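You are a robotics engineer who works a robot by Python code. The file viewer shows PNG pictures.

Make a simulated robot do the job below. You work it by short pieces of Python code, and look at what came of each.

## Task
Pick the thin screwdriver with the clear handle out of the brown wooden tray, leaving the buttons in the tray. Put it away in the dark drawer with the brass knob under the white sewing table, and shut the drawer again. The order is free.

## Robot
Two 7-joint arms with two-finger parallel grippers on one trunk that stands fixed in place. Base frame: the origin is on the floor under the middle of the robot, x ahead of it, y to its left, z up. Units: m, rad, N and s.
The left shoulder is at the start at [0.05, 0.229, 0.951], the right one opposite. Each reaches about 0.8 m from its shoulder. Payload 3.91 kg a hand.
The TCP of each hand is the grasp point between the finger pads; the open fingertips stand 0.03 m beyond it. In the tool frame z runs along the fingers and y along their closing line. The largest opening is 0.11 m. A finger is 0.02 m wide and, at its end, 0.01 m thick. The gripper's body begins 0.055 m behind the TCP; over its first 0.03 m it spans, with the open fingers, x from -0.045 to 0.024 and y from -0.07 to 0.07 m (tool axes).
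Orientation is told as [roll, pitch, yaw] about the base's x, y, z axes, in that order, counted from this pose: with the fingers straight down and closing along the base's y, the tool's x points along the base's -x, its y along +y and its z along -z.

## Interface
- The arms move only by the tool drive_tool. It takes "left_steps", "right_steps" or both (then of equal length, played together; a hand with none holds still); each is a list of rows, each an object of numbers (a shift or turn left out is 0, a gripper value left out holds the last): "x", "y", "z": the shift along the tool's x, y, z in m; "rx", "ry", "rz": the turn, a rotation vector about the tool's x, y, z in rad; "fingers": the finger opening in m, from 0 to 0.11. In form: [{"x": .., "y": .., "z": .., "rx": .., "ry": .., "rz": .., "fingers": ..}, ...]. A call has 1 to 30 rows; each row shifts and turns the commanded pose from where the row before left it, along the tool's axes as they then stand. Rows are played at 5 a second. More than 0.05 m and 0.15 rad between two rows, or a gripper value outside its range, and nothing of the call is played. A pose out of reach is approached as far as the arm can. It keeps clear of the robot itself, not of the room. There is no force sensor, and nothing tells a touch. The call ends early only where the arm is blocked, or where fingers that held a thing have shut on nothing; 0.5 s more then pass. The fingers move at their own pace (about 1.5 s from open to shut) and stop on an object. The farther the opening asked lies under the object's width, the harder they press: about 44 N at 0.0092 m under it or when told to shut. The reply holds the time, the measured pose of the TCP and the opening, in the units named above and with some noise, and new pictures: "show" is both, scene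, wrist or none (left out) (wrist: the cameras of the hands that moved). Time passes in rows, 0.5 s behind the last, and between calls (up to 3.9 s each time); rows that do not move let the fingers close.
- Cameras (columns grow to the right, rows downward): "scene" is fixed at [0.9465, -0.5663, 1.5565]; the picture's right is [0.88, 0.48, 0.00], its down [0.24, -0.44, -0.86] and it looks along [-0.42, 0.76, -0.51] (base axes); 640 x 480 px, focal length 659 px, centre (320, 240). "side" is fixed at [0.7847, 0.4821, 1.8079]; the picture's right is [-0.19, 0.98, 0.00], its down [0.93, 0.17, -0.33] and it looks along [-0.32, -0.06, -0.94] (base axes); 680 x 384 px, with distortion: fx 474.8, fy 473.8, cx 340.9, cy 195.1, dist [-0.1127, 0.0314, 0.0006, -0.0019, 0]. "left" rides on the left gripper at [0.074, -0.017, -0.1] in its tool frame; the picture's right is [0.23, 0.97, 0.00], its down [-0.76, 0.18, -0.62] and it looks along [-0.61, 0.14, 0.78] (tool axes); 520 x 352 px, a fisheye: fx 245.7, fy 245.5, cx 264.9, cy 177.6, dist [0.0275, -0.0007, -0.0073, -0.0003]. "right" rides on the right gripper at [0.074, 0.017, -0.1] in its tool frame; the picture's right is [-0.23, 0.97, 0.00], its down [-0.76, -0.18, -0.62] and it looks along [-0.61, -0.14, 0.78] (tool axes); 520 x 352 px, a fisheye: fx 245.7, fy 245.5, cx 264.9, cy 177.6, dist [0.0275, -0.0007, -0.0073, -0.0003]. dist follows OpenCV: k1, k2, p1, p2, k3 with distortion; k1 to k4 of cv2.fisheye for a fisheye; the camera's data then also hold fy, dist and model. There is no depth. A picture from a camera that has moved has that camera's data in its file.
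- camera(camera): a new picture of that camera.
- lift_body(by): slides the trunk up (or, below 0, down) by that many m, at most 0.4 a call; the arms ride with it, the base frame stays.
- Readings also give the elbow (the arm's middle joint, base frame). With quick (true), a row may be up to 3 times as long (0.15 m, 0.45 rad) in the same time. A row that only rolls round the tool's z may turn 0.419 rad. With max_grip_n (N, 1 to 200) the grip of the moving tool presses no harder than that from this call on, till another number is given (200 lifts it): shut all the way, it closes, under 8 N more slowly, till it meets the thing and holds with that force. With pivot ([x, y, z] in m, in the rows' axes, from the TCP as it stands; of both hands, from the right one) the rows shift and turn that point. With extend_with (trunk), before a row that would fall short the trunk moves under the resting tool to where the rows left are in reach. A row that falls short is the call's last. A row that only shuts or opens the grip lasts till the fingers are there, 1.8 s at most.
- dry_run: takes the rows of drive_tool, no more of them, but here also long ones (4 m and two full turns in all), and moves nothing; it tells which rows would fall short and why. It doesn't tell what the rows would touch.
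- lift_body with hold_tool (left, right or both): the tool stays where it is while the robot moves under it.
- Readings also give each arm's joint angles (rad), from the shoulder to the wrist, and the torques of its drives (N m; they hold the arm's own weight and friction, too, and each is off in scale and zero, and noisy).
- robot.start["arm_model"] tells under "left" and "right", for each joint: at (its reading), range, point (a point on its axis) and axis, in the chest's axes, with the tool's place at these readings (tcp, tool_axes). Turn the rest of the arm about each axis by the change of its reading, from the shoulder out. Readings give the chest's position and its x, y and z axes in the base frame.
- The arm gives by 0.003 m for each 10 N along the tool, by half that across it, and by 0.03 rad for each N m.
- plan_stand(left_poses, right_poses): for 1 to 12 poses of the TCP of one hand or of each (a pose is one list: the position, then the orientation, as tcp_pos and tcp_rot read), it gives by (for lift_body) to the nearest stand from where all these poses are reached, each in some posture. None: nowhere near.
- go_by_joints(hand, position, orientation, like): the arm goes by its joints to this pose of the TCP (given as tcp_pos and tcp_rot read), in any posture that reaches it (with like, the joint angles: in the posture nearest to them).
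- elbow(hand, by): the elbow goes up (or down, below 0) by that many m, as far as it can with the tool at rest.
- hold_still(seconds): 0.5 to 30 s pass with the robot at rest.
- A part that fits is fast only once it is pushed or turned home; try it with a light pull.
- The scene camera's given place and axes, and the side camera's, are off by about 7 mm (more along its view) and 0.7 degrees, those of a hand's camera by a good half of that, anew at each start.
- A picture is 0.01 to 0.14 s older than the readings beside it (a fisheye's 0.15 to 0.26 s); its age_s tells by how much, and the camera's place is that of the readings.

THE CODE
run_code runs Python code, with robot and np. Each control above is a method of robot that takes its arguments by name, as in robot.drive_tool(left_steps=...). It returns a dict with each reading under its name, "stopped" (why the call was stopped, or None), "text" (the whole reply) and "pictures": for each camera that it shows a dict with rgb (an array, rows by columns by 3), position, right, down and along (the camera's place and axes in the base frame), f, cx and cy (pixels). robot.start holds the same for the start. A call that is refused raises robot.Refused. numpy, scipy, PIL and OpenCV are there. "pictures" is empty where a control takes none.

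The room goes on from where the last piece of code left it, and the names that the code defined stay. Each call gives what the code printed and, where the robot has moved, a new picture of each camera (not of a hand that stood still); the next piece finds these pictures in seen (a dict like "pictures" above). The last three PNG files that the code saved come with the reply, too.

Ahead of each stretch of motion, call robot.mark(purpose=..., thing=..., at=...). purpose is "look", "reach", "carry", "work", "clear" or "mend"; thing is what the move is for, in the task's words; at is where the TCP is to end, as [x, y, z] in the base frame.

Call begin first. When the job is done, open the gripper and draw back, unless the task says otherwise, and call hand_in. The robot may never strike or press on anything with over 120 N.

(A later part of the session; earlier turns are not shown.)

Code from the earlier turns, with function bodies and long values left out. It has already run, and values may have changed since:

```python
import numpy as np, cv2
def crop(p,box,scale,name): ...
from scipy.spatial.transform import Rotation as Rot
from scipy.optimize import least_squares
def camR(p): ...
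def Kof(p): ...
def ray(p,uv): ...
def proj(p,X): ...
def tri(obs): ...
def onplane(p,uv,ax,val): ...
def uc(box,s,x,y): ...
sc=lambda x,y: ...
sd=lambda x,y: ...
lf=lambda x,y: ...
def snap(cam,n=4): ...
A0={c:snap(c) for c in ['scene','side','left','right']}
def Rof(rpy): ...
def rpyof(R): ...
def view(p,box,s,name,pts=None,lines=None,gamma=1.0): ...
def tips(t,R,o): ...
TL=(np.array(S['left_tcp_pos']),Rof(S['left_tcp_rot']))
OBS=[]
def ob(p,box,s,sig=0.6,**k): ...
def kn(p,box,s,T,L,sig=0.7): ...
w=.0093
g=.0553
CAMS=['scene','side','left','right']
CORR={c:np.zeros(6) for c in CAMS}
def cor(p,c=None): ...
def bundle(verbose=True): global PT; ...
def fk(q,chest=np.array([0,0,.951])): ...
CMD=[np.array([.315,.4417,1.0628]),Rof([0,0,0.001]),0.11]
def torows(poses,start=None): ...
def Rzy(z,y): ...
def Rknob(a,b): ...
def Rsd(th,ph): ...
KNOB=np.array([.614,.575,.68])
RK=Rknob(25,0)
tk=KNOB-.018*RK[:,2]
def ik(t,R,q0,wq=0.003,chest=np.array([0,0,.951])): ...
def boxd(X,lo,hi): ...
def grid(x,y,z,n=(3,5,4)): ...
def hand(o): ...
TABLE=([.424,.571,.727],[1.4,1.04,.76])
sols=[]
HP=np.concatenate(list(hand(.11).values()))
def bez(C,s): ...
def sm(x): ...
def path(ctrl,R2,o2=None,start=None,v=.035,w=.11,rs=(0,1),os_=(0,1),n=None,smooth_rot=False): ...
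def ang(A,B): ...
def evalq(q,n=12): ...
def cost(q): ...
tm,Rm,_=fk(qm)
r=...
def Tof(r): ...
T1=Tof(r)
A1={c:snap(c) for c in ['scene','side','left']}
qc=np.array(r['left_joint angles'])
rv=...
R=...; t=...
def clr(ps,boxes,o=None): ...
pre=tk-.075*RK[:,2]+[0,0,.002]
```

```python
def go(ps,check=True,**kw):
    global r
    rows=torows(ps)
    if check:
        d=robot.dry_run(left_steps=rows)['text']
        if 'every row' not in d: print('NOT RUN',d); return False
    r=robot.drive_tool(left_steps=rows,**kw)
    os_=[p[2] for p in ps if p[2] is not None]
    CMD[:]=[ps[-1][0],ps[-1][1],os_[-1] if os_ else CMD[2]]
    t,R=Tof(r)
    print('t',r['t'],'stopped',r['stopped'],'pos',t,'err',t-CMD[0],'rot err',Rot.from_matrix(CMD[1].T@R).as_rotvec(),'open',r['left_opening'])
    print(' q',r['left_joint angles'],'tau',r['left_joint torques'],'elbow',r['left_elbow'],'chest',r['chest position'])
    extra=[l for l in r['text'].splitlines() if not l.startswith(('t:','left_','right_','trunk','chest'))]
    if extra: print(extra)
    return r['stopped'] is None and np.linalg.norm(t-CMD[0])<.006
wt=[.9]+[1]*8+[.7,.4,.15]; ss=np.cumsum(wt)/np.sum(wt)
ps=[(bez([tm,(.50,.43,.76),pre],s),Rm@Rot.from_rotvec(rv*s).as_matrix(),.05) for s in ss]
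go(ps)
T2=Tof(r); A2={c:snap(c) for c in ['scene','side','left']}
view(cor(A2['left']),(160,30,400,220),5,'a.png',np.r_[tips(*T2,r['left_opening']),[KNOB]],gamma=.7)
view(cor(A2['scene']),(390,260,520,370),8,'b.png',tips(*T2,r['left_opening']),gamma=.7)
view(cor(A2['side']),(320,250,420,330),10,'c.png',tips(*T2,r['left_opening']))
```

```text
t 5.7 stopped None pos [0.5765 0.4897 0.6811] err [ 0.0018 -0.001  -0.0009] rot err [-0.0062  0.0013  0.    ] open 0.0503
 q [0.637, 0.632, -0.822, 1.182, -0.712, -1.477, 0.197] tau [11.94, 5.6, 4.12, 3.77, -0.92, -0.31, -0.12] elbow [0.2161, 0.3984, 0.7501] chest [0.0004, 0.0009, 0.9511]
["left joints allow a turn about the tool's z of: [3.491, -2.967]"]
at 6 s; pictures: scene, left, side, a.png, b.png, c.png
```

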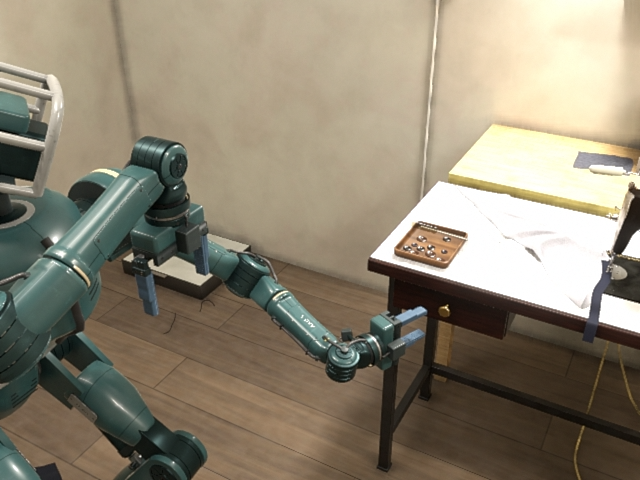

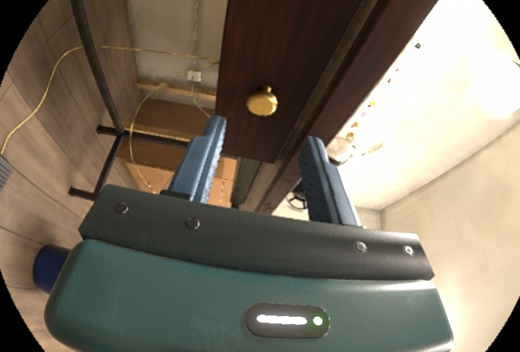

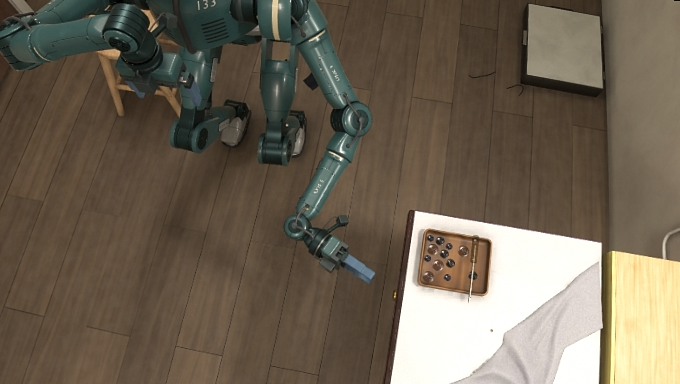

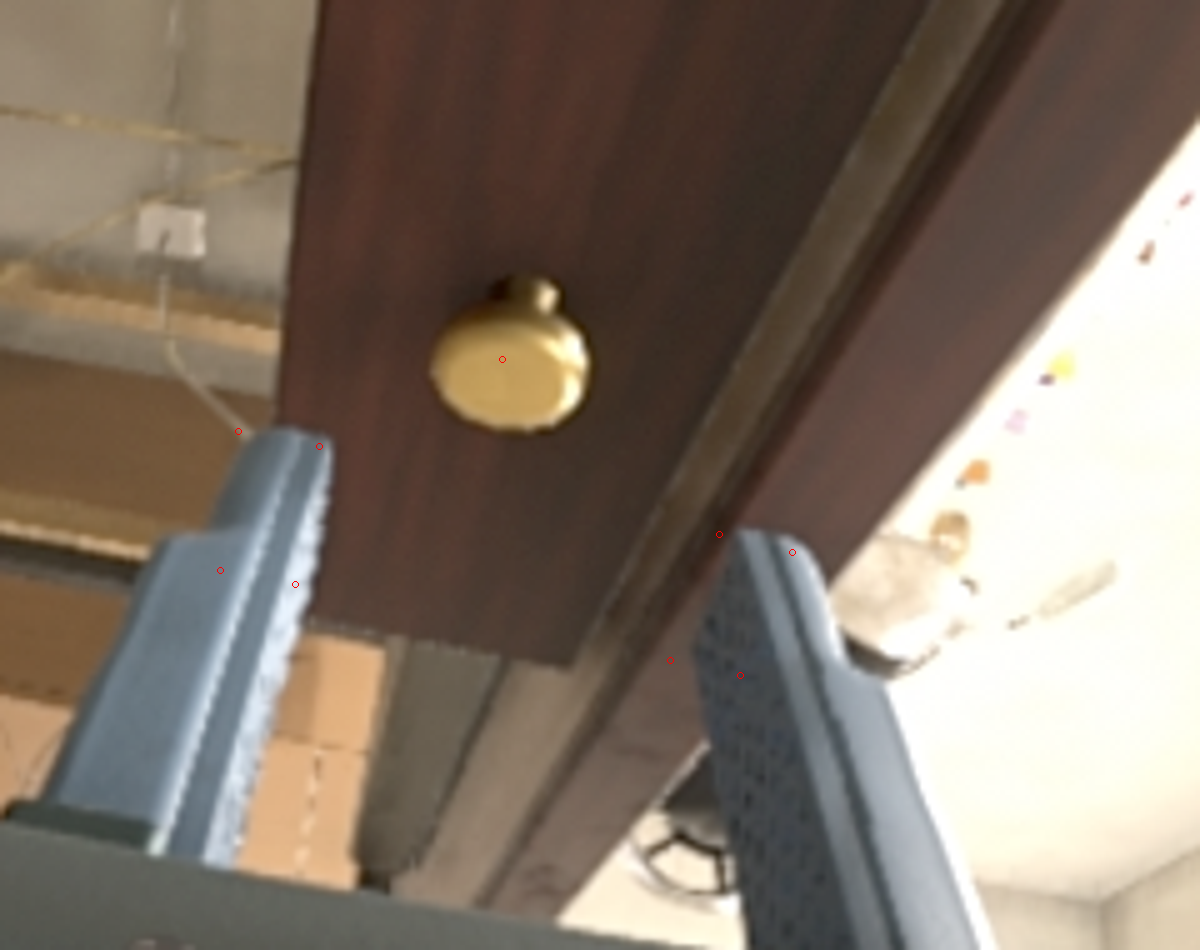

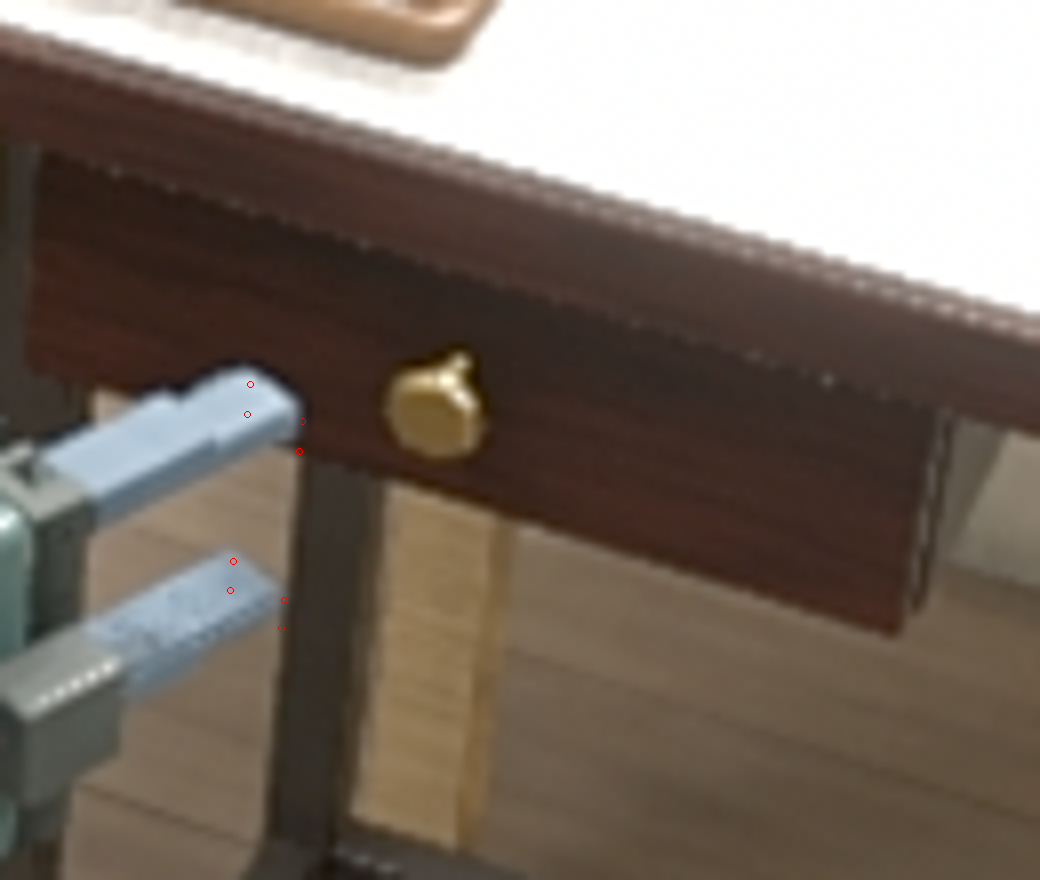

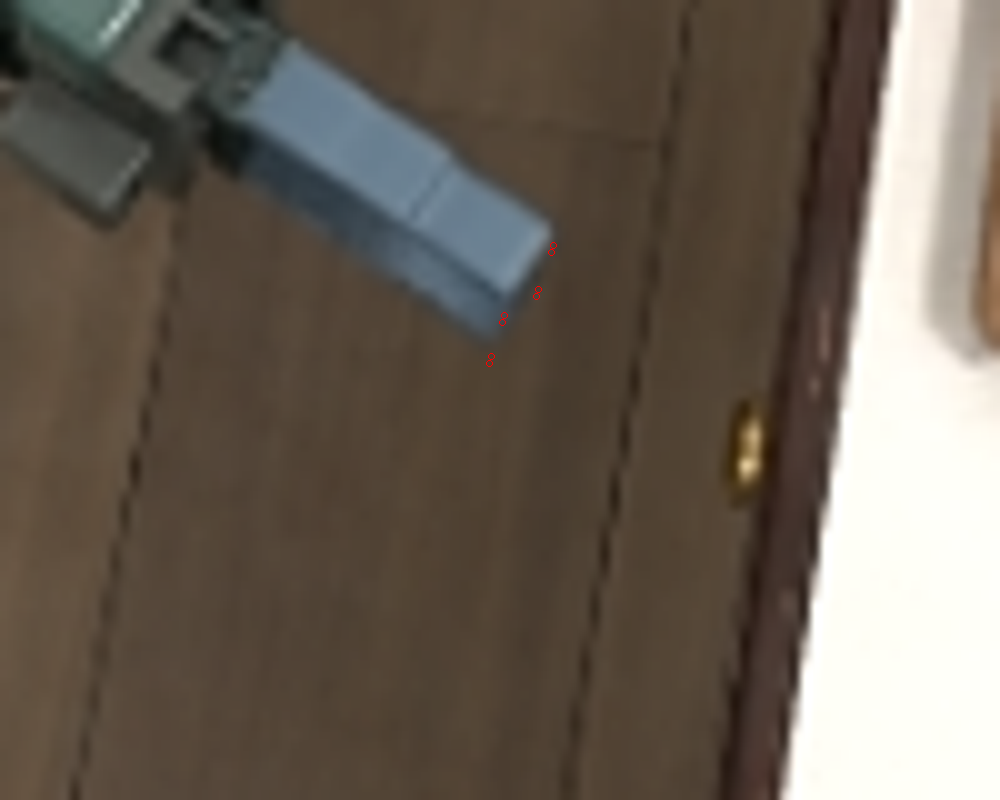

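```python
MOUNT={'left':(np.array([.0735,-.017,-.1005]),Rzy([-.6082,.1415,.7811],[-.7608,.177,-.6244])),'right':(np.array([.0735,.017,-.1005]),Rzy([-.6082,-.1415,.7811],[-.7608,-.177,-.6244]))}
ST={}   # stand -> pose of a hand
def stand(name,p):
    m=MOUNT[p['cam']]; U,_,Vt=np.linalg.svd(camR(p)); R=U@Vt@m[1].T; ST[name]=[p['position']-R@m[0],R,np.zeros(6)]; p['st']=name
stand('L0',A0['left']);stand('R0',A0['right']);stand('L1',A1['left']);stand('L2',A2['left'])
KN=[]
def kn(p,box,s,st,L,sig=0.7):
    for X,xy in L: KN.append((p,st,np.array(X),uc(box,s,*xy),sig))
kn(A0['scene'],(235,70),9,'L0',[((0,-.064,.03),(350,912)),((w,g,.03),(602,707)),((-w,g,.03),(678,719))])
kn(A0['scene'],(120,215),9,'R0',[((0,-.064,.03),(265,895)),((w,g,.03),(692,520)),((-w,g,.03),(772,548))])
kn(A0['side'],(295,30),8,'L0',[((-w,-.059,.03),(315,533)),((-w,.059,.03),(832,615))])
kn(A0['left'],(130,50),4,'L0',[((w,-g,.03),(193,239)),((-w,-g,.03),(187,345)),((w,g,.03),(878,390)),((-w,g,.03),(832,478))],1.3)
kn(A0['right'],(150,10),4,'R0',[((w,-g,.03),(104,535)),((-w,-g,.03),(150,625)),((w,g,.03),(822,390)),((-w,g,.03),(826,500))],1.3)
kn(A1['scene'],(270,170),9,'L1',[((w,g,.03),(800,506)),((-w,-g,.03),(542,855))],1)
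kn(A1['side'],(315,120),11,'L1',[((-w,-.059,.03),(197,695)),((-w,.059,.03),(730,803))],1)
g2=.0254
kn(A2['left'],(160,30),5,'L2',[((w,-g2,.03),(332,440)),((-w,-g2,.03),(314,575)),((w,g2,.03),(735,529)),((-w,g2,.03),(692,647))],1)
kn(A2['scene'],(390,260),8,'L2',[((w,-g2,.03),(232,547)),((-w,-g2,.03),(280,584))])
kn(A2['side'],(320,250),10,'L2',[((w,.028,.03),(554,230)),((-w,.03,.03),(506,298)),((-w,-.028,.03),(494,343))],.5)
ob(A2['left'],(160,30),5,knob=(511,369),stem=(528,292),dtr=(572,668))
ob(A2['scene'],(390,260),8,stem=(459,366))
ob(A1['left'],(290,0),7,stem=(217,344))
for c in CAMS: CORR[c]=np.r_[CORR[c][:6],0,0,0]
def stpose(n,d=None):
    t,R,d0=ST[n]; d=d0 if d is None else d; return t+R@d[:3],R@Rot.from_rotvec(d[3:]).as_matrix()
def cor(p,c=None,d=None):
    c=CORR[p['cam']] if c is None else c; q=dict(p); R=camR(p); t=p['position']
    if 'st' in p:
        tt,RR=stpose(p['st'],d); m=MOUNT[p['cam']]; t=tt+RR@m[0]; R=RR@m[1]
    q['position']=t+R@c[:3]; q['right'],q['down'],q['along']=(R@Rot.from_rotvec(c[3:6]).as_matrix()).T
    q['f']=p['f']*(1+c[6]); q['fy']=p.get('fy',p['f'])*(1+c[6]); q['cx']=p['cx']+100*c[7]; q['cy']=p['cy']+100*c[8]
    return q
EXTRA=[lambda X:(X['c1'][2]-X['c2'][2])/.001,lambda X:(X['dl'][2]-X['dr'][2])/.001,lambda X:(X['stem'][2]-X['knob'][2])/.0005,lambda X:(X['stem'][0]-X['knob'][0])/.0007,lambda X:(X['dtr'][0]-X['dr'][0])/.0007,lambda X:(X['dtr'][1]-X['dr'][1])/.0007]
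def bundle(verbose=True):
    global PT
    names=sorted({o[1] for o in OBS}); names=[n for n in names if sum(o[1]==n for o in OBS)>1]; sn=list(ST); k0=36;k1=k0+6*len(sn)
    X0=np.array([tri([(cor(o[0]),o[2]) for o in OBS if o[1]==n])[0] for n in names])
    def res(x,show=False):
        C=dict(zip(CAMS,x[:k0].reshape(-1,9))); D=dict(zip(sn,x[k0:k1].reshape(-1,6))); X=dict(zip(names,x[k1:].reshape(-1,3))); r=[]; cache={}
        def cp(p):
            k=p.get('st',p['cam'])
            if k not in cache: cache[k]=cor(p,C[p['cam']],D.get(p.get('st')))
            return cache[k]
        for c in CAMS:
            k=1 if c in('scene','side') else .55
            r+=list(C[c]/np.r_[k*np.array([.004,.004,.007,.008,.008,.008]),.004,.007,.007])
        for n in sn: r+=list(D[n]/np.array([.0015]*3+[.004]*3))
        for p,n,uv,s in OBS:
            if n in X:
                e=proj(cp(p),X[n])[0]-uv; r+=list(e/s)
                if show and np.abs(e).max()>1.2: print('  res',p.get('st',p['cam']),n,e.round(1))
        for p,st,Y,uv,s in KN:
            t,R=stpose(st,D[st]); e=proj(cp(p),t+R@Y)[0]-uv; r+=list(e/s)
            if show and np.abs(e).max()>1.2: print('  res kn',p['cam'],st,e.round(1))
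        for n in names:
            if n.startswith('f_'): r.append(X[n][2]/.002)
        r+=[f(X) for f in EXTRA]
        return np.array(r)
    s=least_squares(res,np.r_[np.concatenate([CORR[c] for c in CAMS]),np.concatenate([ST[n][2] for n in sn]),X0.ravel()],loss='soft_l1',f_scale=2,x_scale=.01,max_nfev=12)
    res(s.x,verbose)
    for c,v in zip(CAMS,s.x[:k0].reshape(-1,9)): CORR[c]=v
    for n,v in zip(sn,s.x[k0:k1].reshape(-1,6)): ST[n][2]=v
    PT=dict(zip(names,s.x[k1:].reshape(-1,3)))
    if verbose:
        print(CORR)
        for n in sn: print(n,'true-read (base)',ST[n][1]@ST[n][2][:3],ST[n][1]@ST[n][2][3:])
        for n in names:
            if not n.startswith('f_'): print(n,PT[n])
bundle()
print(ST['L2'][0],T2[0])
t,R=stpose('L2'); kt=R.T@(PT['knob']-t); print('knob in tool',kt,'stem',R.T@(PT['stem']-t))
lc=cor(A2['left'])
for n,xy,y in [('k',(431,367),PT['knob'][1]),('k',(590,372),PT['knob'][1]),('kface',(503,385),PT['knob'][1]-.005),('dbot',(297,200),PT['stem'][1]),('dtop',(795,250),PT['stem'][1]),('tbot',(865,300),.572),('ttop',(1060,305),.572)]: print(n,onplane(lc,uc((160,30),5,*xy),1,y))
view(A2['left'],(0,0,520,260),3,'a.png',gamma=.6)
```

```text
Traceback (most recent call last):
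  File "code17", line 70, in <module>
    bundle()
    ~~~~~~^^
  File "code17", line 60, in bundle
    s=least_squares(res,np.r_[np.concatenate([CORR[c] for c in CAMS]),np.concatenate([ST[n][2] for n in sn]),X0.ravel()],loss='soft_l1',f_scale=2,x_scale=.01,max_nfev=12)
  File "code17", line 58, in res
    r+=[f(X) for f in EXTRA]
        ~^^^
  File "code17", line 34, in <lambda>
    EXTRA=[lambda X:(X['c1'][2]-X['c2'][2])/.001,lambda X:(X['dl'][2]-X['dr'][2])/.001,lambda X:(X['stem'][2]-X['knob'][2])/.0005,lambda X:(X['stem'][0]-X['knob'][0])/.0007,lambda X:(X['dtr'][0]-X['dr'][0])/.0007,lambda X:(X['dtr'][1]-X['dr'][1])/.0007]
                                                                                                                                                                                       ~^^^^^^^
KeyError: 'dtr'
at 6 s; pictures: none, as the robot has not moved
```

```python
EXTRA=EXTRA[:4]
bundle()
print(ST['L2'][0],T2[0])
t,R=stpose('L2'); kt=R.T@(PT['knob']-t); print('knob in tool',kt,'stem',R.T@(PT['stem']-t))
lc=cor(A2['left'])
for n,xy,y in [('k',(431,367),PT['knob'][1]),('k',(590,372),PT['knob'][1]),('kface',(503,385),PT['knob'][1]-.005),('dbot',(297,200),PT['stem'][1]),('dtop',(795,250),PT['stem'][1]),('dtr',(572,668),PT['stem'][1]),('tbot',(865,300),.572),('ttop',(1060,305),.572)]: print(n,onplane(lc,uc((160,30),5,*xy),1,y))
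view(A2['left'],(0,0,520,260),3,'a.png',gamma=.6)
```

```text
res side tip [-0.  -4.8]
{'scene': array([-0.0021, -0.0007, -0.0032, -0.0087, -0.0054,  0.0016, -0.0022,
        0.0009, -0.0005]), 'side': array([-0.0011, -0.001 ,  0.0035,  0.0016, -0.0002,  0.0032,  0.0009,
        0.0002,  0.0003]), 'left': array([-0.0001,  0.0017, -0.0025,  0.0018,  0.0042, -0.0058, -0.0048,
       -0.0034,  0.0028]), 'right': array([ 0.    ,  0.0011,  0.0034, -0.0027,  0.0012, -0.0025, -0.0005,
       -0.0004, -0.002 ])}
L0 true-read (base) [0.0014 0.0008 0.0004] [ 0.0049 -0.0037  0.0022]
R0 true-read (base) [0.0005 0.0004 0.0003] [ 0.     -0.0015 -0.0002]
L1 true-read (base) [-0.0006  0.0003 -0.0017] [-0.003   0.0086  0.0011]
L2 true-read (base) [-0.001  -0.0011  0.0004] [ 0.0003 -0.0009 -0.    ]
b1 [0.5695 0.6771 0.7673]
b2 [0.4879 0.629  0.7686]
b3 [0.5463 0.6532 0.767 ]
b4 [0.5758 0.6348 0.7663]
b5 [0.5041 0.7063 0.7668]
b6 [0.5561 0.7334 0.7671]
butt [0.4699 0.7258 0.7893]
c1 [0.4273 0.586  0.76  ]
c2 [0.4262 1.0312 0.7603]
dl [0.488  0.5947 0.6387]
dr [0.7443 0.5963 0.639 ]
knob [0.6155 0.5756 0.6825]
stem [0.6154 0.5953 0.683 ]
tip [0.6095 0.7243 0.7838]
[0.5759 0.4912 0.683 ] [0.5765 0.4897 0.6811]
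knob in tool [-0.001  -0.0014  0.0947] stem [ 0.0074 -0.001   0.1125]
k [0.6195 0.5756 0.6688]
k [0.6122 0.5756 0.6952]
kface [0.6149 0.5706 0.6812]
dbot [0.6048 0.5953 0.6398]
dtop [0.5903 0.5953 0.7247]
dtr [0.7412 0.5953 0.7237]
tbot [0.5782 0.572  0.7304]
ttop [0.5669 0.572  0.7591]
at 6 s; pictures: a.png
```

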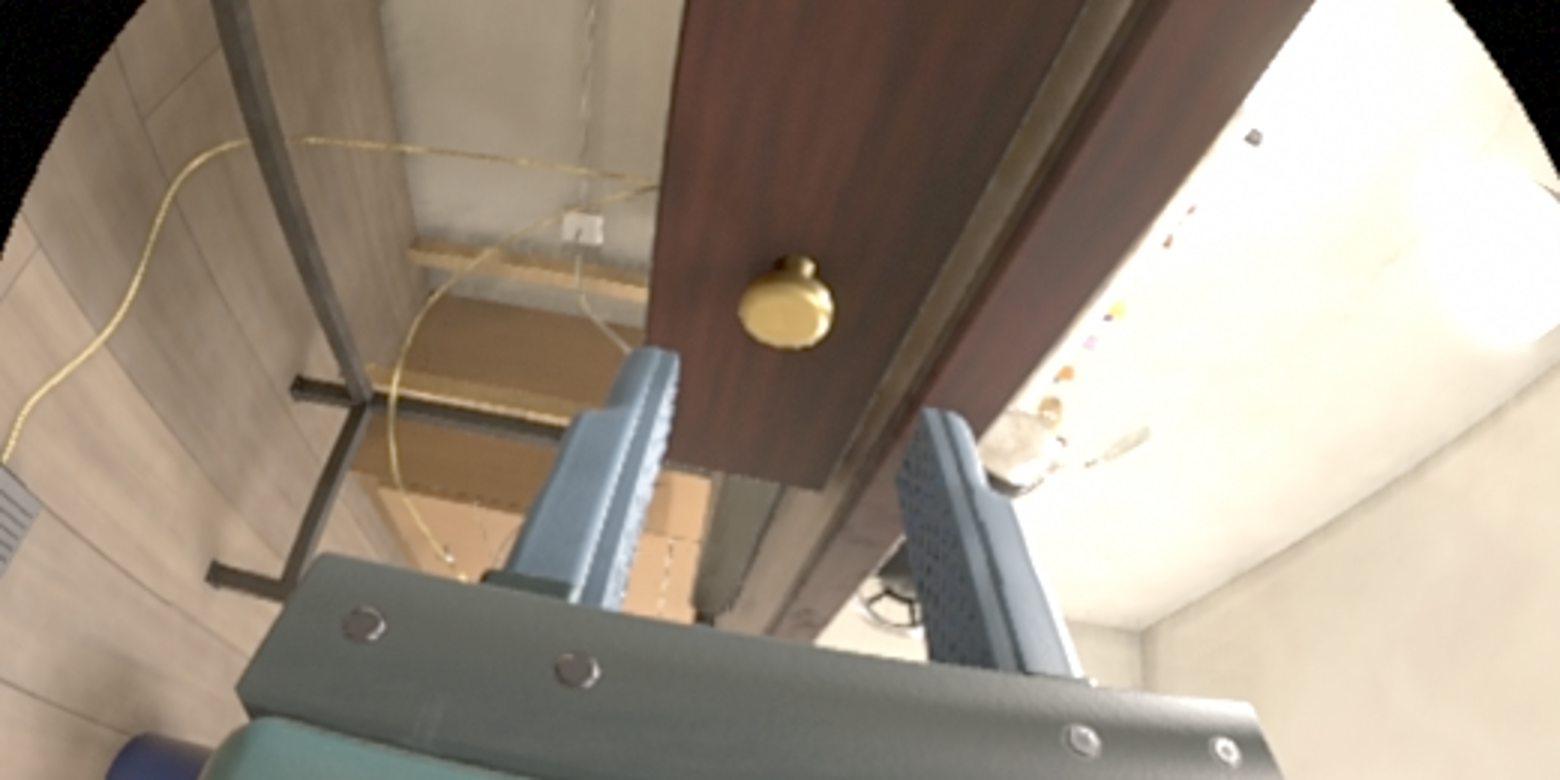

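```python
tk=CMD[0]+RK@np.array([-.001,-.0005,.0757]); print(tk)
robot.mark(purpose="reach",thing="brass knob of the dark drawer",at=[float(x) for x in tk])
ps=path([tk],RK,None,v=.018)+[(tk,RK,0.0)]
go(ps,max_grip_n=30)
T3=Tof(r); A3={c:snap(c) for c in ['scene','side','left']}
view(A3['left'],(160,60,400,230),5,'a.png',gamma=.7)
view(A3['scene'],(390,260,520,370),8,'b.png',gamma=.7)
view(A3['side'],(320,250,420,330),10,'c.png')
```

```text
[0.6076 0.5589 0.6815]
t 9.5 stopped None pos [0.608  0.5584 0.6799] err [ 0.0004 -0.0005 -0.0016] rot err [-0.0012  0.0013 -0.001 ] open 0.0254
 q [0.757, 0.606, -0.812, 0.857, -0.724, -1.23, 0.283] tau [15.89, 7.08, 4.03, 4.39, -1.75, -0.6, -0.12] elbow [0.2441, 0.3925, 0.769] chest [0.0007, 0.0012, 0.951]
["left joints allow a turn about the tool's z of: [3.491, -2.793]"]
at 10 s; pictures: scene, left, side, a.png, b.png, c.png
```

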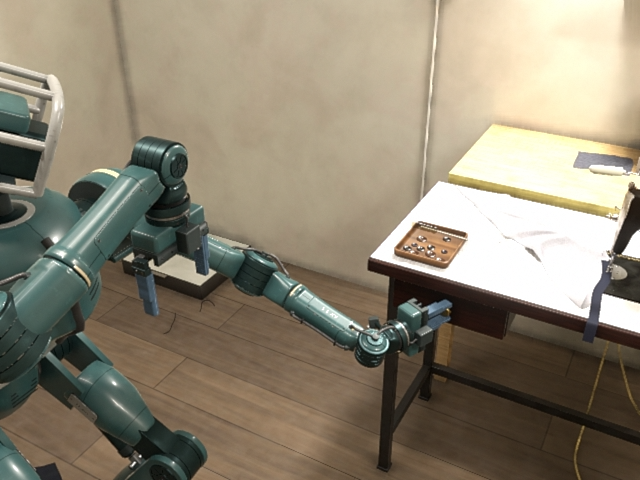

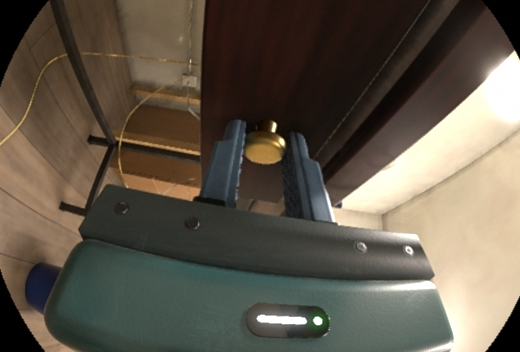

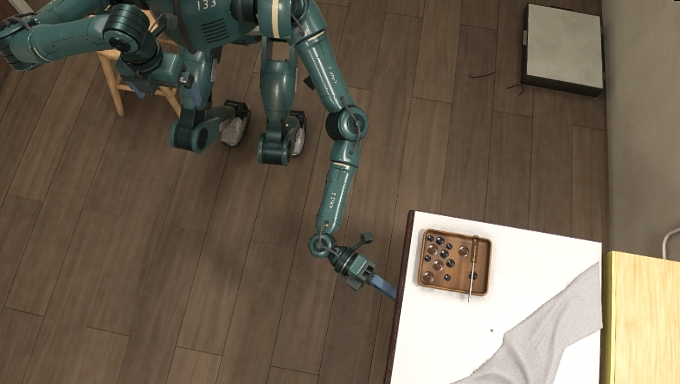

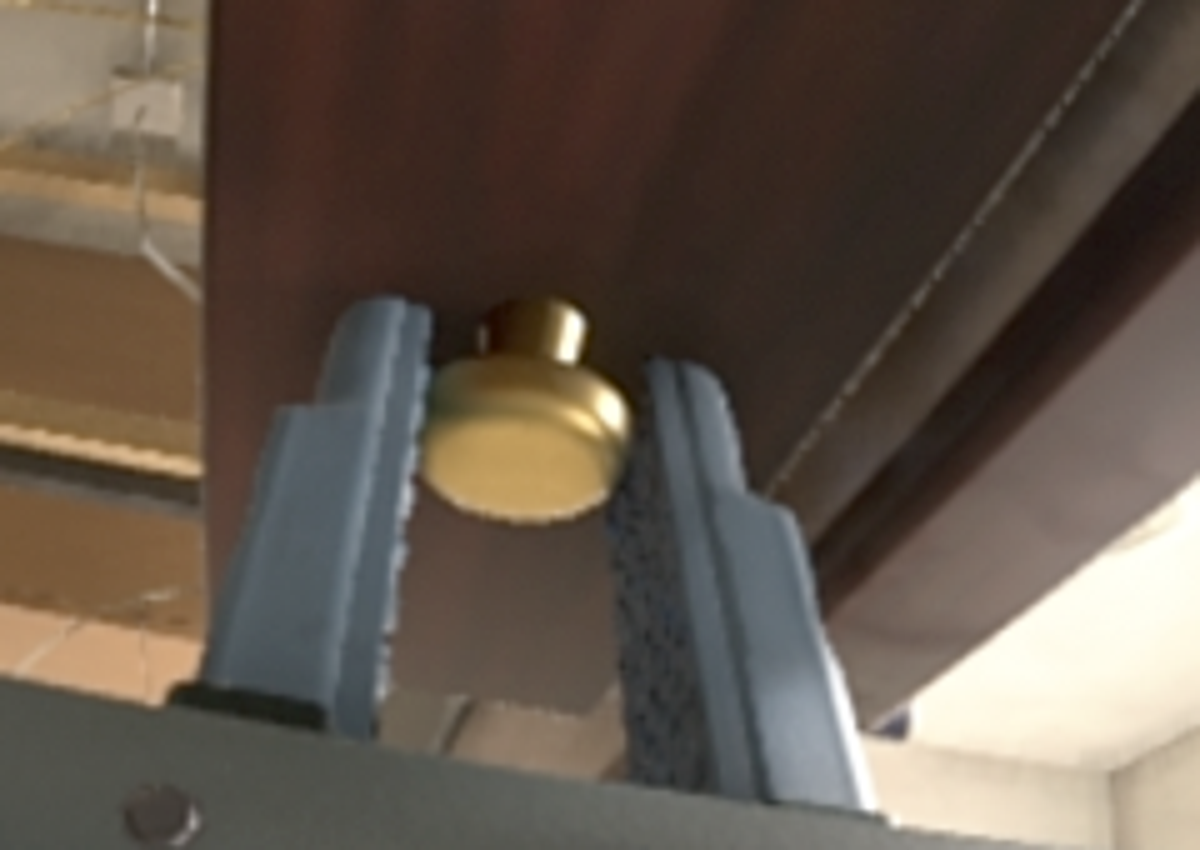

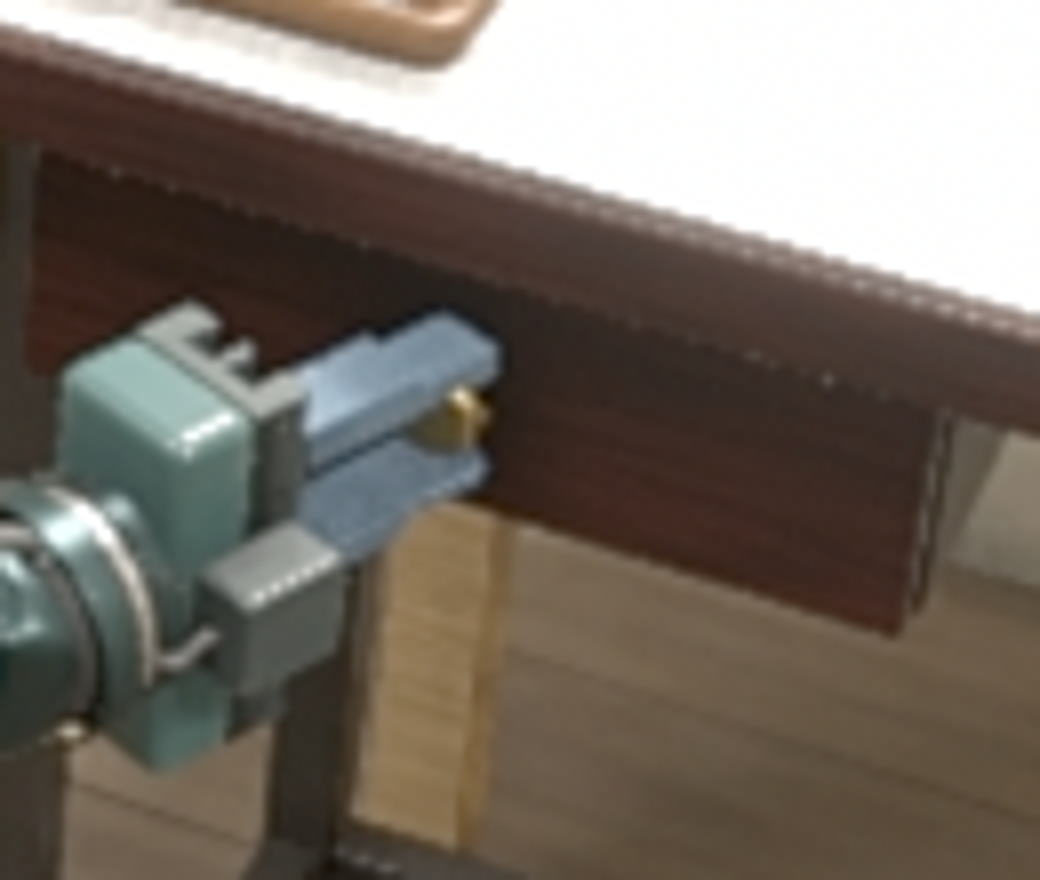

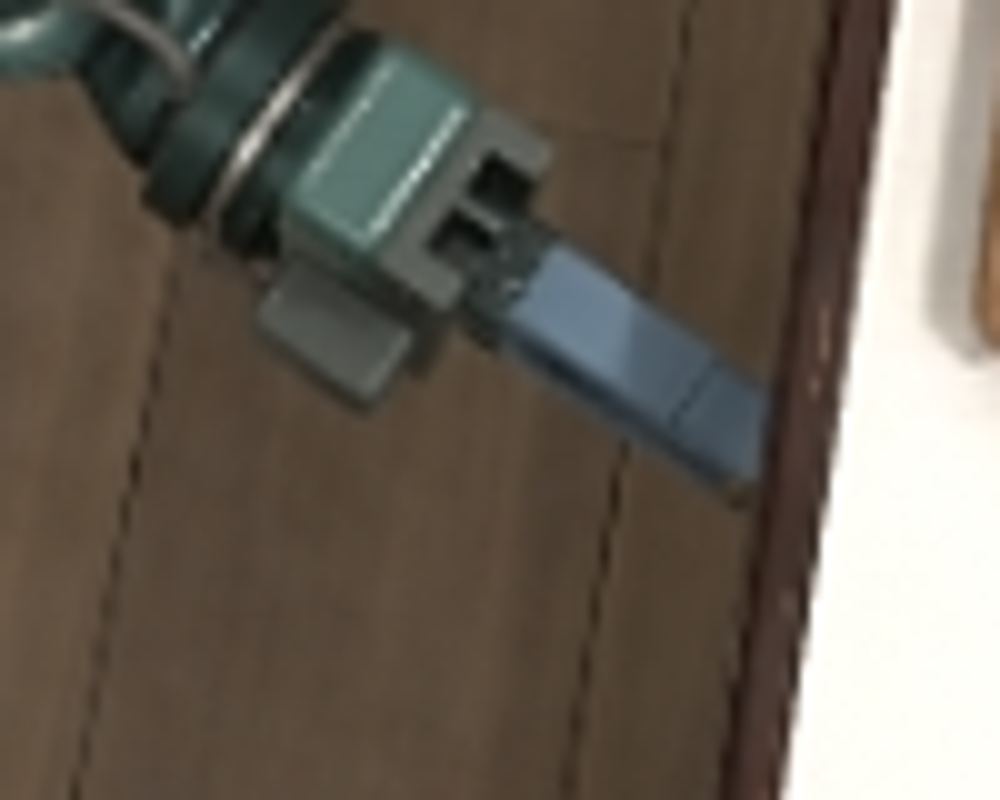

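```python
e=tk+[0,-.14,0]
robot.mark(purpose="work",thing="dark drawer with the brass knob (pull open)",at=[float(x) for x in e])
go(path([e],RK,None,v=.016))
T4=Tof(r); A4={c:snap(c) for c in ['scene','side','left']}
view(A4['left'],(160,60,400,230),5,'a.png',gamma=.7)
view(A4['scene'],(350,260,520,390),7,'b.png',gamma=.6)
view(A4['side'],(290,220,430,370),7,'c.png',gamma=.7)
```

```text
t 12.0 stopped None pos [0.6084 0.4196 0.6795] err [ 0.0008  0.0007 -0.002 ] rot err [-0.0002  0.0013  0.    ] open 0.0254
 q [0.735, 0.443, -0.871, 1.044, -0.761, -1.536, 0.176] tau [17.26, 3.06, 3.95, 5.67, -2.51, -0.69, -0.07] elbow [0.2531, 0.3512, 0.7478] chest [0.001, 0.0009, 0.9508]
["left joints allow a turn about the tool's z of: [3.84, -2.967]"]
at 12 s; pictures: scene, left, side, a.png, b.png, c.png
```

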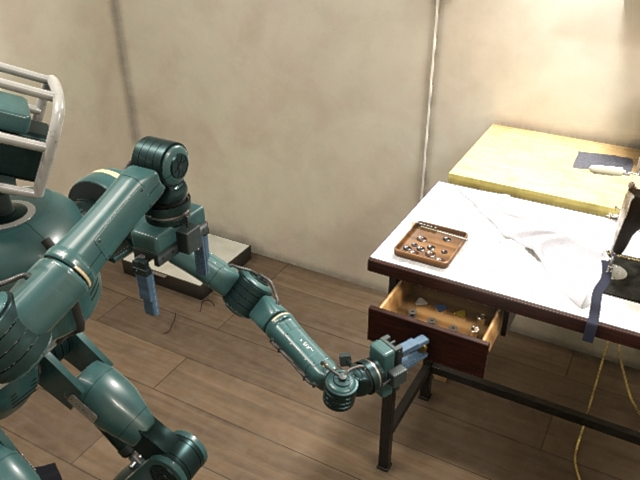

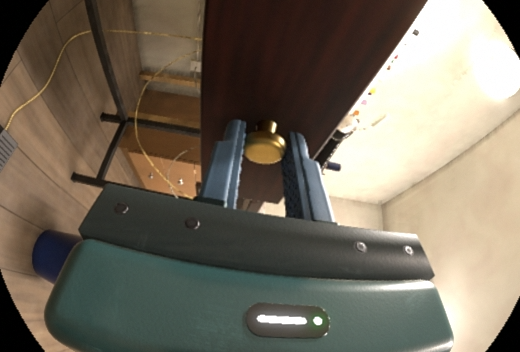

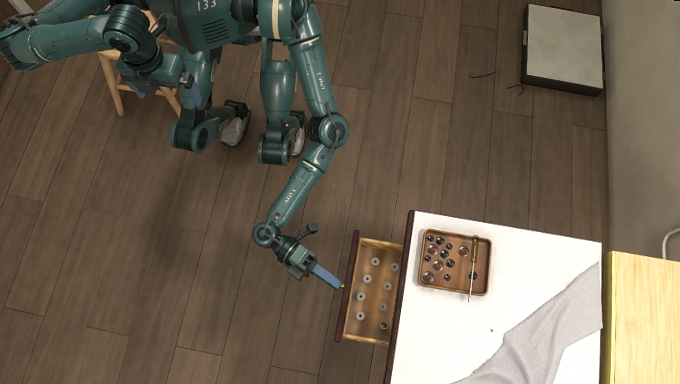

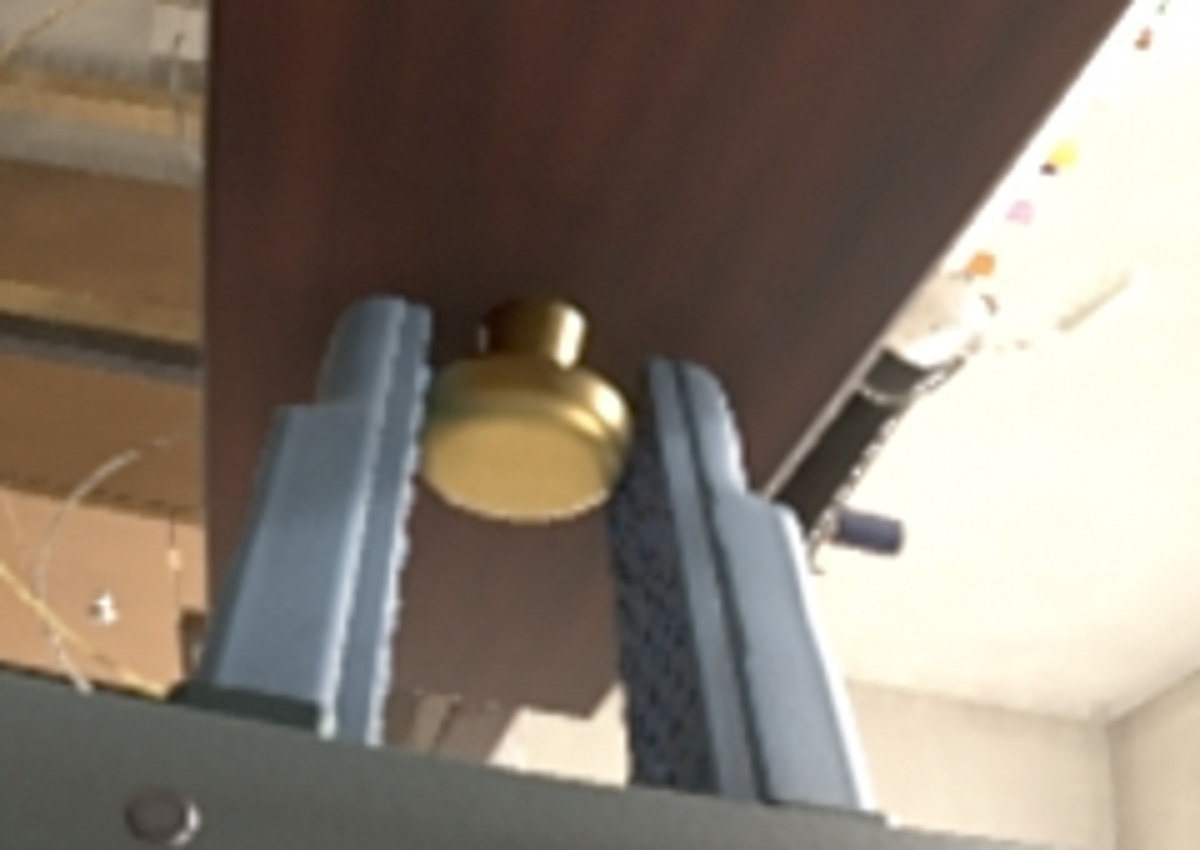

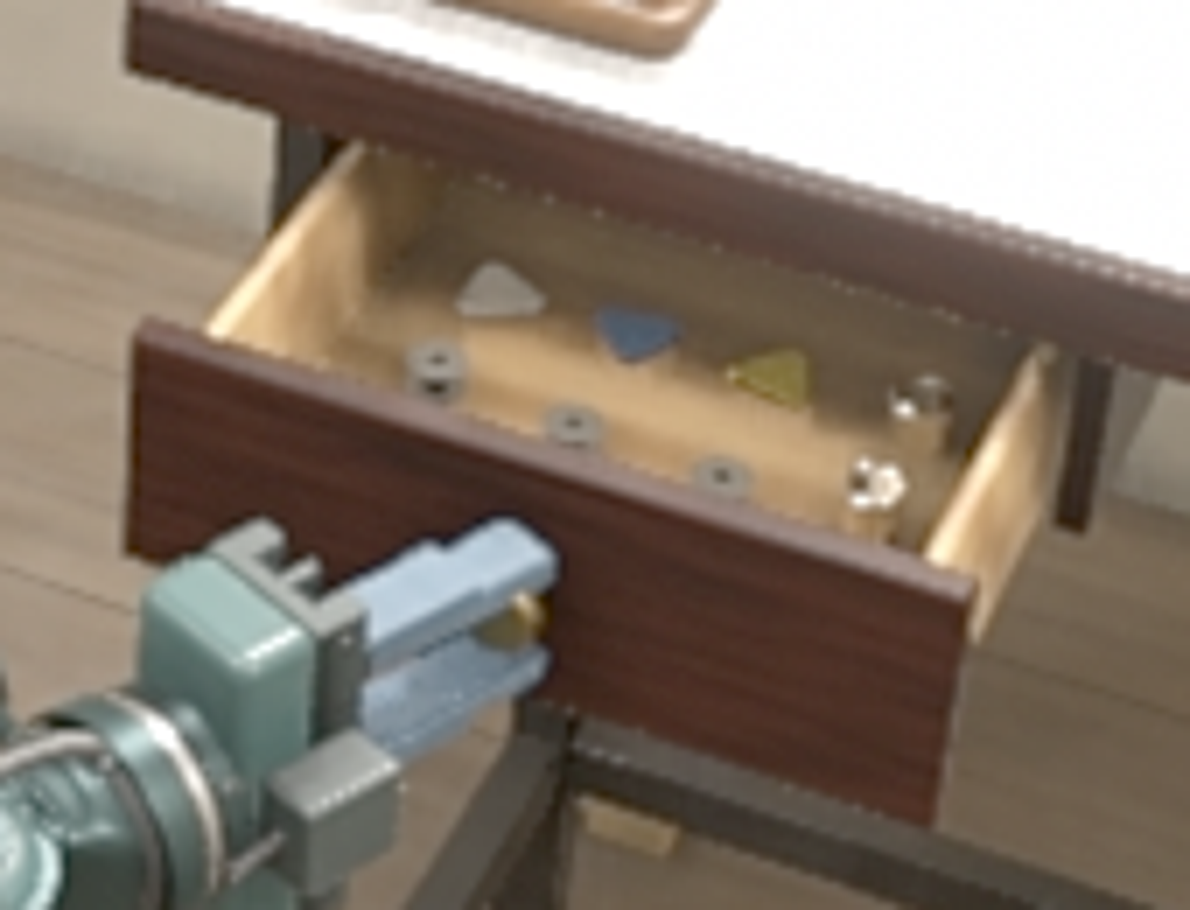

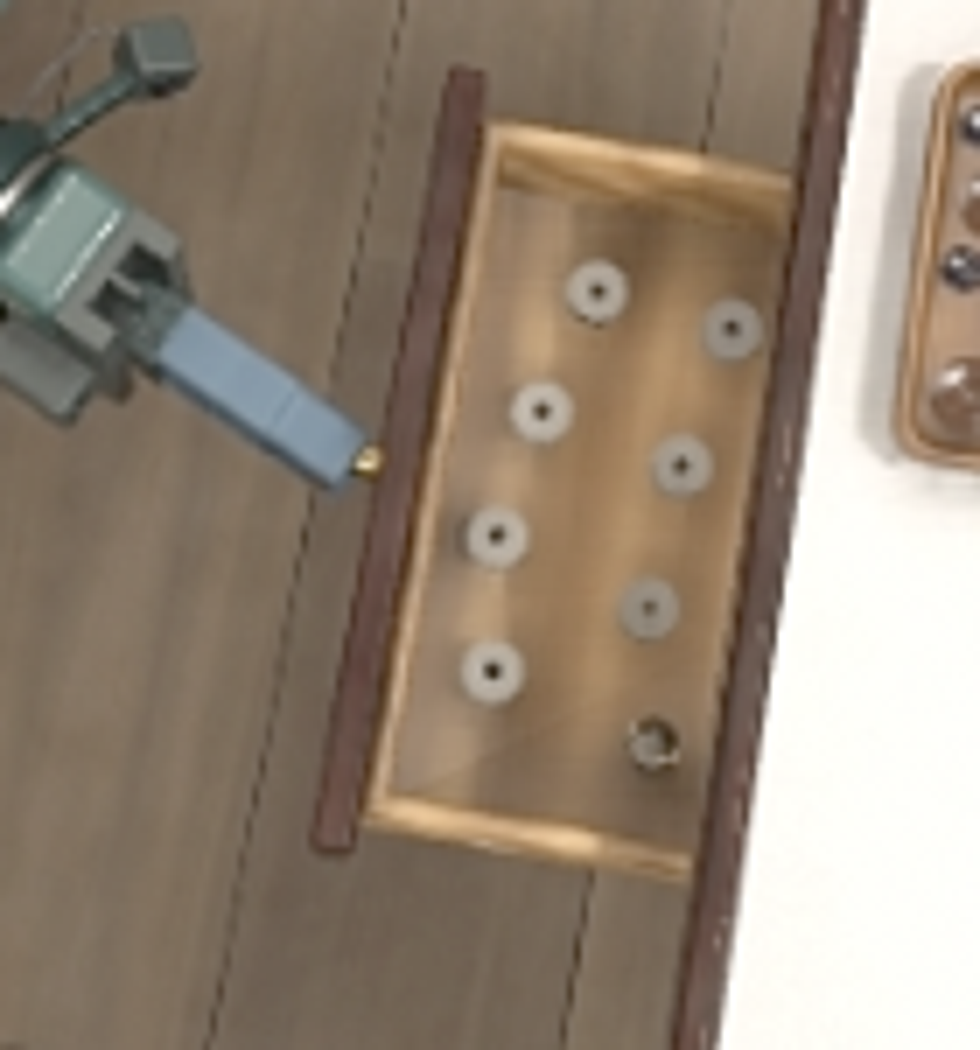

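```python
scc=cor(A4['scene']);sdc=cor(A4['side'])
sc=lambda x,y:(scc,uc((350,260),7,x,y)); sd=lambda x,y:(sdc,uc((290,220),7,x,y))
for n,a,b in [('bob5',(436,361),(732,328)),('bob6',(573,424),(681,465)),('bob7',(720,475),(649,608)),('thimble',(876,480),(655,743)),('front top l',(137,335),(448,66)),('front top r',(966,602),(312,852)),('front top r back',(976,577),(351,857))]:
    print(n,tri([sc(*a),sd(*b)]))
for n,b,z in [('bob1',(598,291),.657),('bob2',(541,411),.657),('bob3',(496,535),.657),('bob4',(492,671),.657),('in nl',(500,138),.712),('out nl',(488,120),.712),('in fl',(384,800),.712),('out fl',(365,822),.712),('floor nl',(497,188),.646),('wall near in',(790,192),.712),('wall far in',(692,860),.712)]:
    print(n,onplane(*sd(*b),2,z))
for n,a,z in [('chalk w',(500,292),.651),('chalk w front',(465,316),.648),('chalk b',(636,333),.651),('chalk b front',(632,364),.648),('chalk y',(775,377),.651),('chalk y front',(798,405),.648),('thimble2',(922,400),.655),('deepest floor',(700,250),.646),('floor corner',(365,298),.646),('floor corner',(445,185),.646)]:
    print(n,onplane(*sc(*a),2,z))
for x in (.503,.506,.51): print(x,onplane(*sc(282,237),0,x),onplane(*sc(365,298),0,x+.007))
```

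```text
bob5 (array([0.5449, 0.5666, 0.6612]), [array([ 0. , -0.1]), array([0., 0.])])
bob6 (array([0.5952, 0.5565, 0.6615]), [array([ 0. , -0.1]), array([0., 0.])])
bob7 (array([0.645 , 0.5533, 0.6623]), [array([ 0.2, -0. ]), array([ 0. , -0.1])])
thimble (array([0.6903, 0.5618, 0.672 ]), [array([-0. , -0.1]), array([0. , 0.1])])
front top l (array([0.4883, 0.4547, 0.7249]), [array([-0.5, -0.3]), array([0. , 0.5])])
front top r (array([0.7453, 0.4572, 0.7225]), [array([0.9, 0.1]), array([ 0. , -0.7])])
front top r back (array([0.7445, 0.4695, 0.7221]), [array([0.9, 0.1]), array([ 0. , -0.7])])
bob1 [0.5395 0.5187 0.657 ]
bob2 [0.5847 0.5062 0.657 ]
bob3 [0.6296 0.4982 0.657 ]
bob4 [0.6751 0.5047 0.657 ]
in nl [0.5053 0.4759 0.712 ]
out nl [0.4999 0.4708 0.712 ]
in fl [0.7265 0.4767 0.712 ]
out fl [0.7343 0.472  0.712 ]
floor nl [0.5068 0.4776 0.646 ]
wall near in [0.5062 0.5752 0.712 ]
wall far in [0.7274 0.5764 0.712 ]
chalk w [0.5444 0.6249 0.651 ]
chalk w front [0.5379 0.6108 0.648 ]
chalk b [0.5918 0.6251 0.651 ]
chalk b front [0.5954 0.6125 0.648 ]
chalk y [0.6394 0.6243 0.651 ]
chalk y front [0.6497 0.6176 0.648 ]
thimble2 [0.6857 0.63   0.655 ]
deepest floor [0.5925 0.6864 0.646 ]
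floor corner [0.504  0.6067 0.646 ]
floor corner [0.5024 0.6807 0.646 ]
0.503 [0.503  0.5324 0.717 ] [0.51   0.5908 0.6583]
0.506 [0.506  0.5249 0.7227] [0.513  0.5828 0.6645]
0.51 [0.51   0.515  0.7303] [0.517  0.5722 0.6728]
at 12 s; pictures: none, as the robot has not moved
```

```python
e=tk+[0,-.19,-.001]
robot.mark(purpose="work",thing="dark drawer with the brass knob (pull open)",at=[float(x) for x in e])
go(path([e],RK,None,v=.012),max_grip_n=15)
T5=Tof(r); A5={c:snap(c) for c in ['scene','side','left']}
view(A5['left'],(160,60,400,230),5,'a.png',gamma=.7)
view(A5['scene'],(350,260,520,390),7,'b.png',gamma=.6)
view(A5['side'],(290,220,430,370),7,'c.png',gamma=.7)
```

```text
t 13.5 stopped None pos [0.6064 0.3699 0.6798] err [-0.0012  0.001  -0.0007] rot err [0.0038 0.0023 0.002 ] open 0.0258
 q [0.744, 0.351, -0.888, 1.04, -0.798, -1.614, 0.152] tau [16.09, 0.89, 3.01, 5.83, -2.07, -0.39, -0.12] elbow [0.2614, 0.3192, 0.7406] chest [0.0008, 0.0008, 0.9508]
["left joints allow a turn about the tool's z of: [3.84, -2.967]"]
at 14 s; pictures: scene, left, side, a.png, b.png, c.png
```

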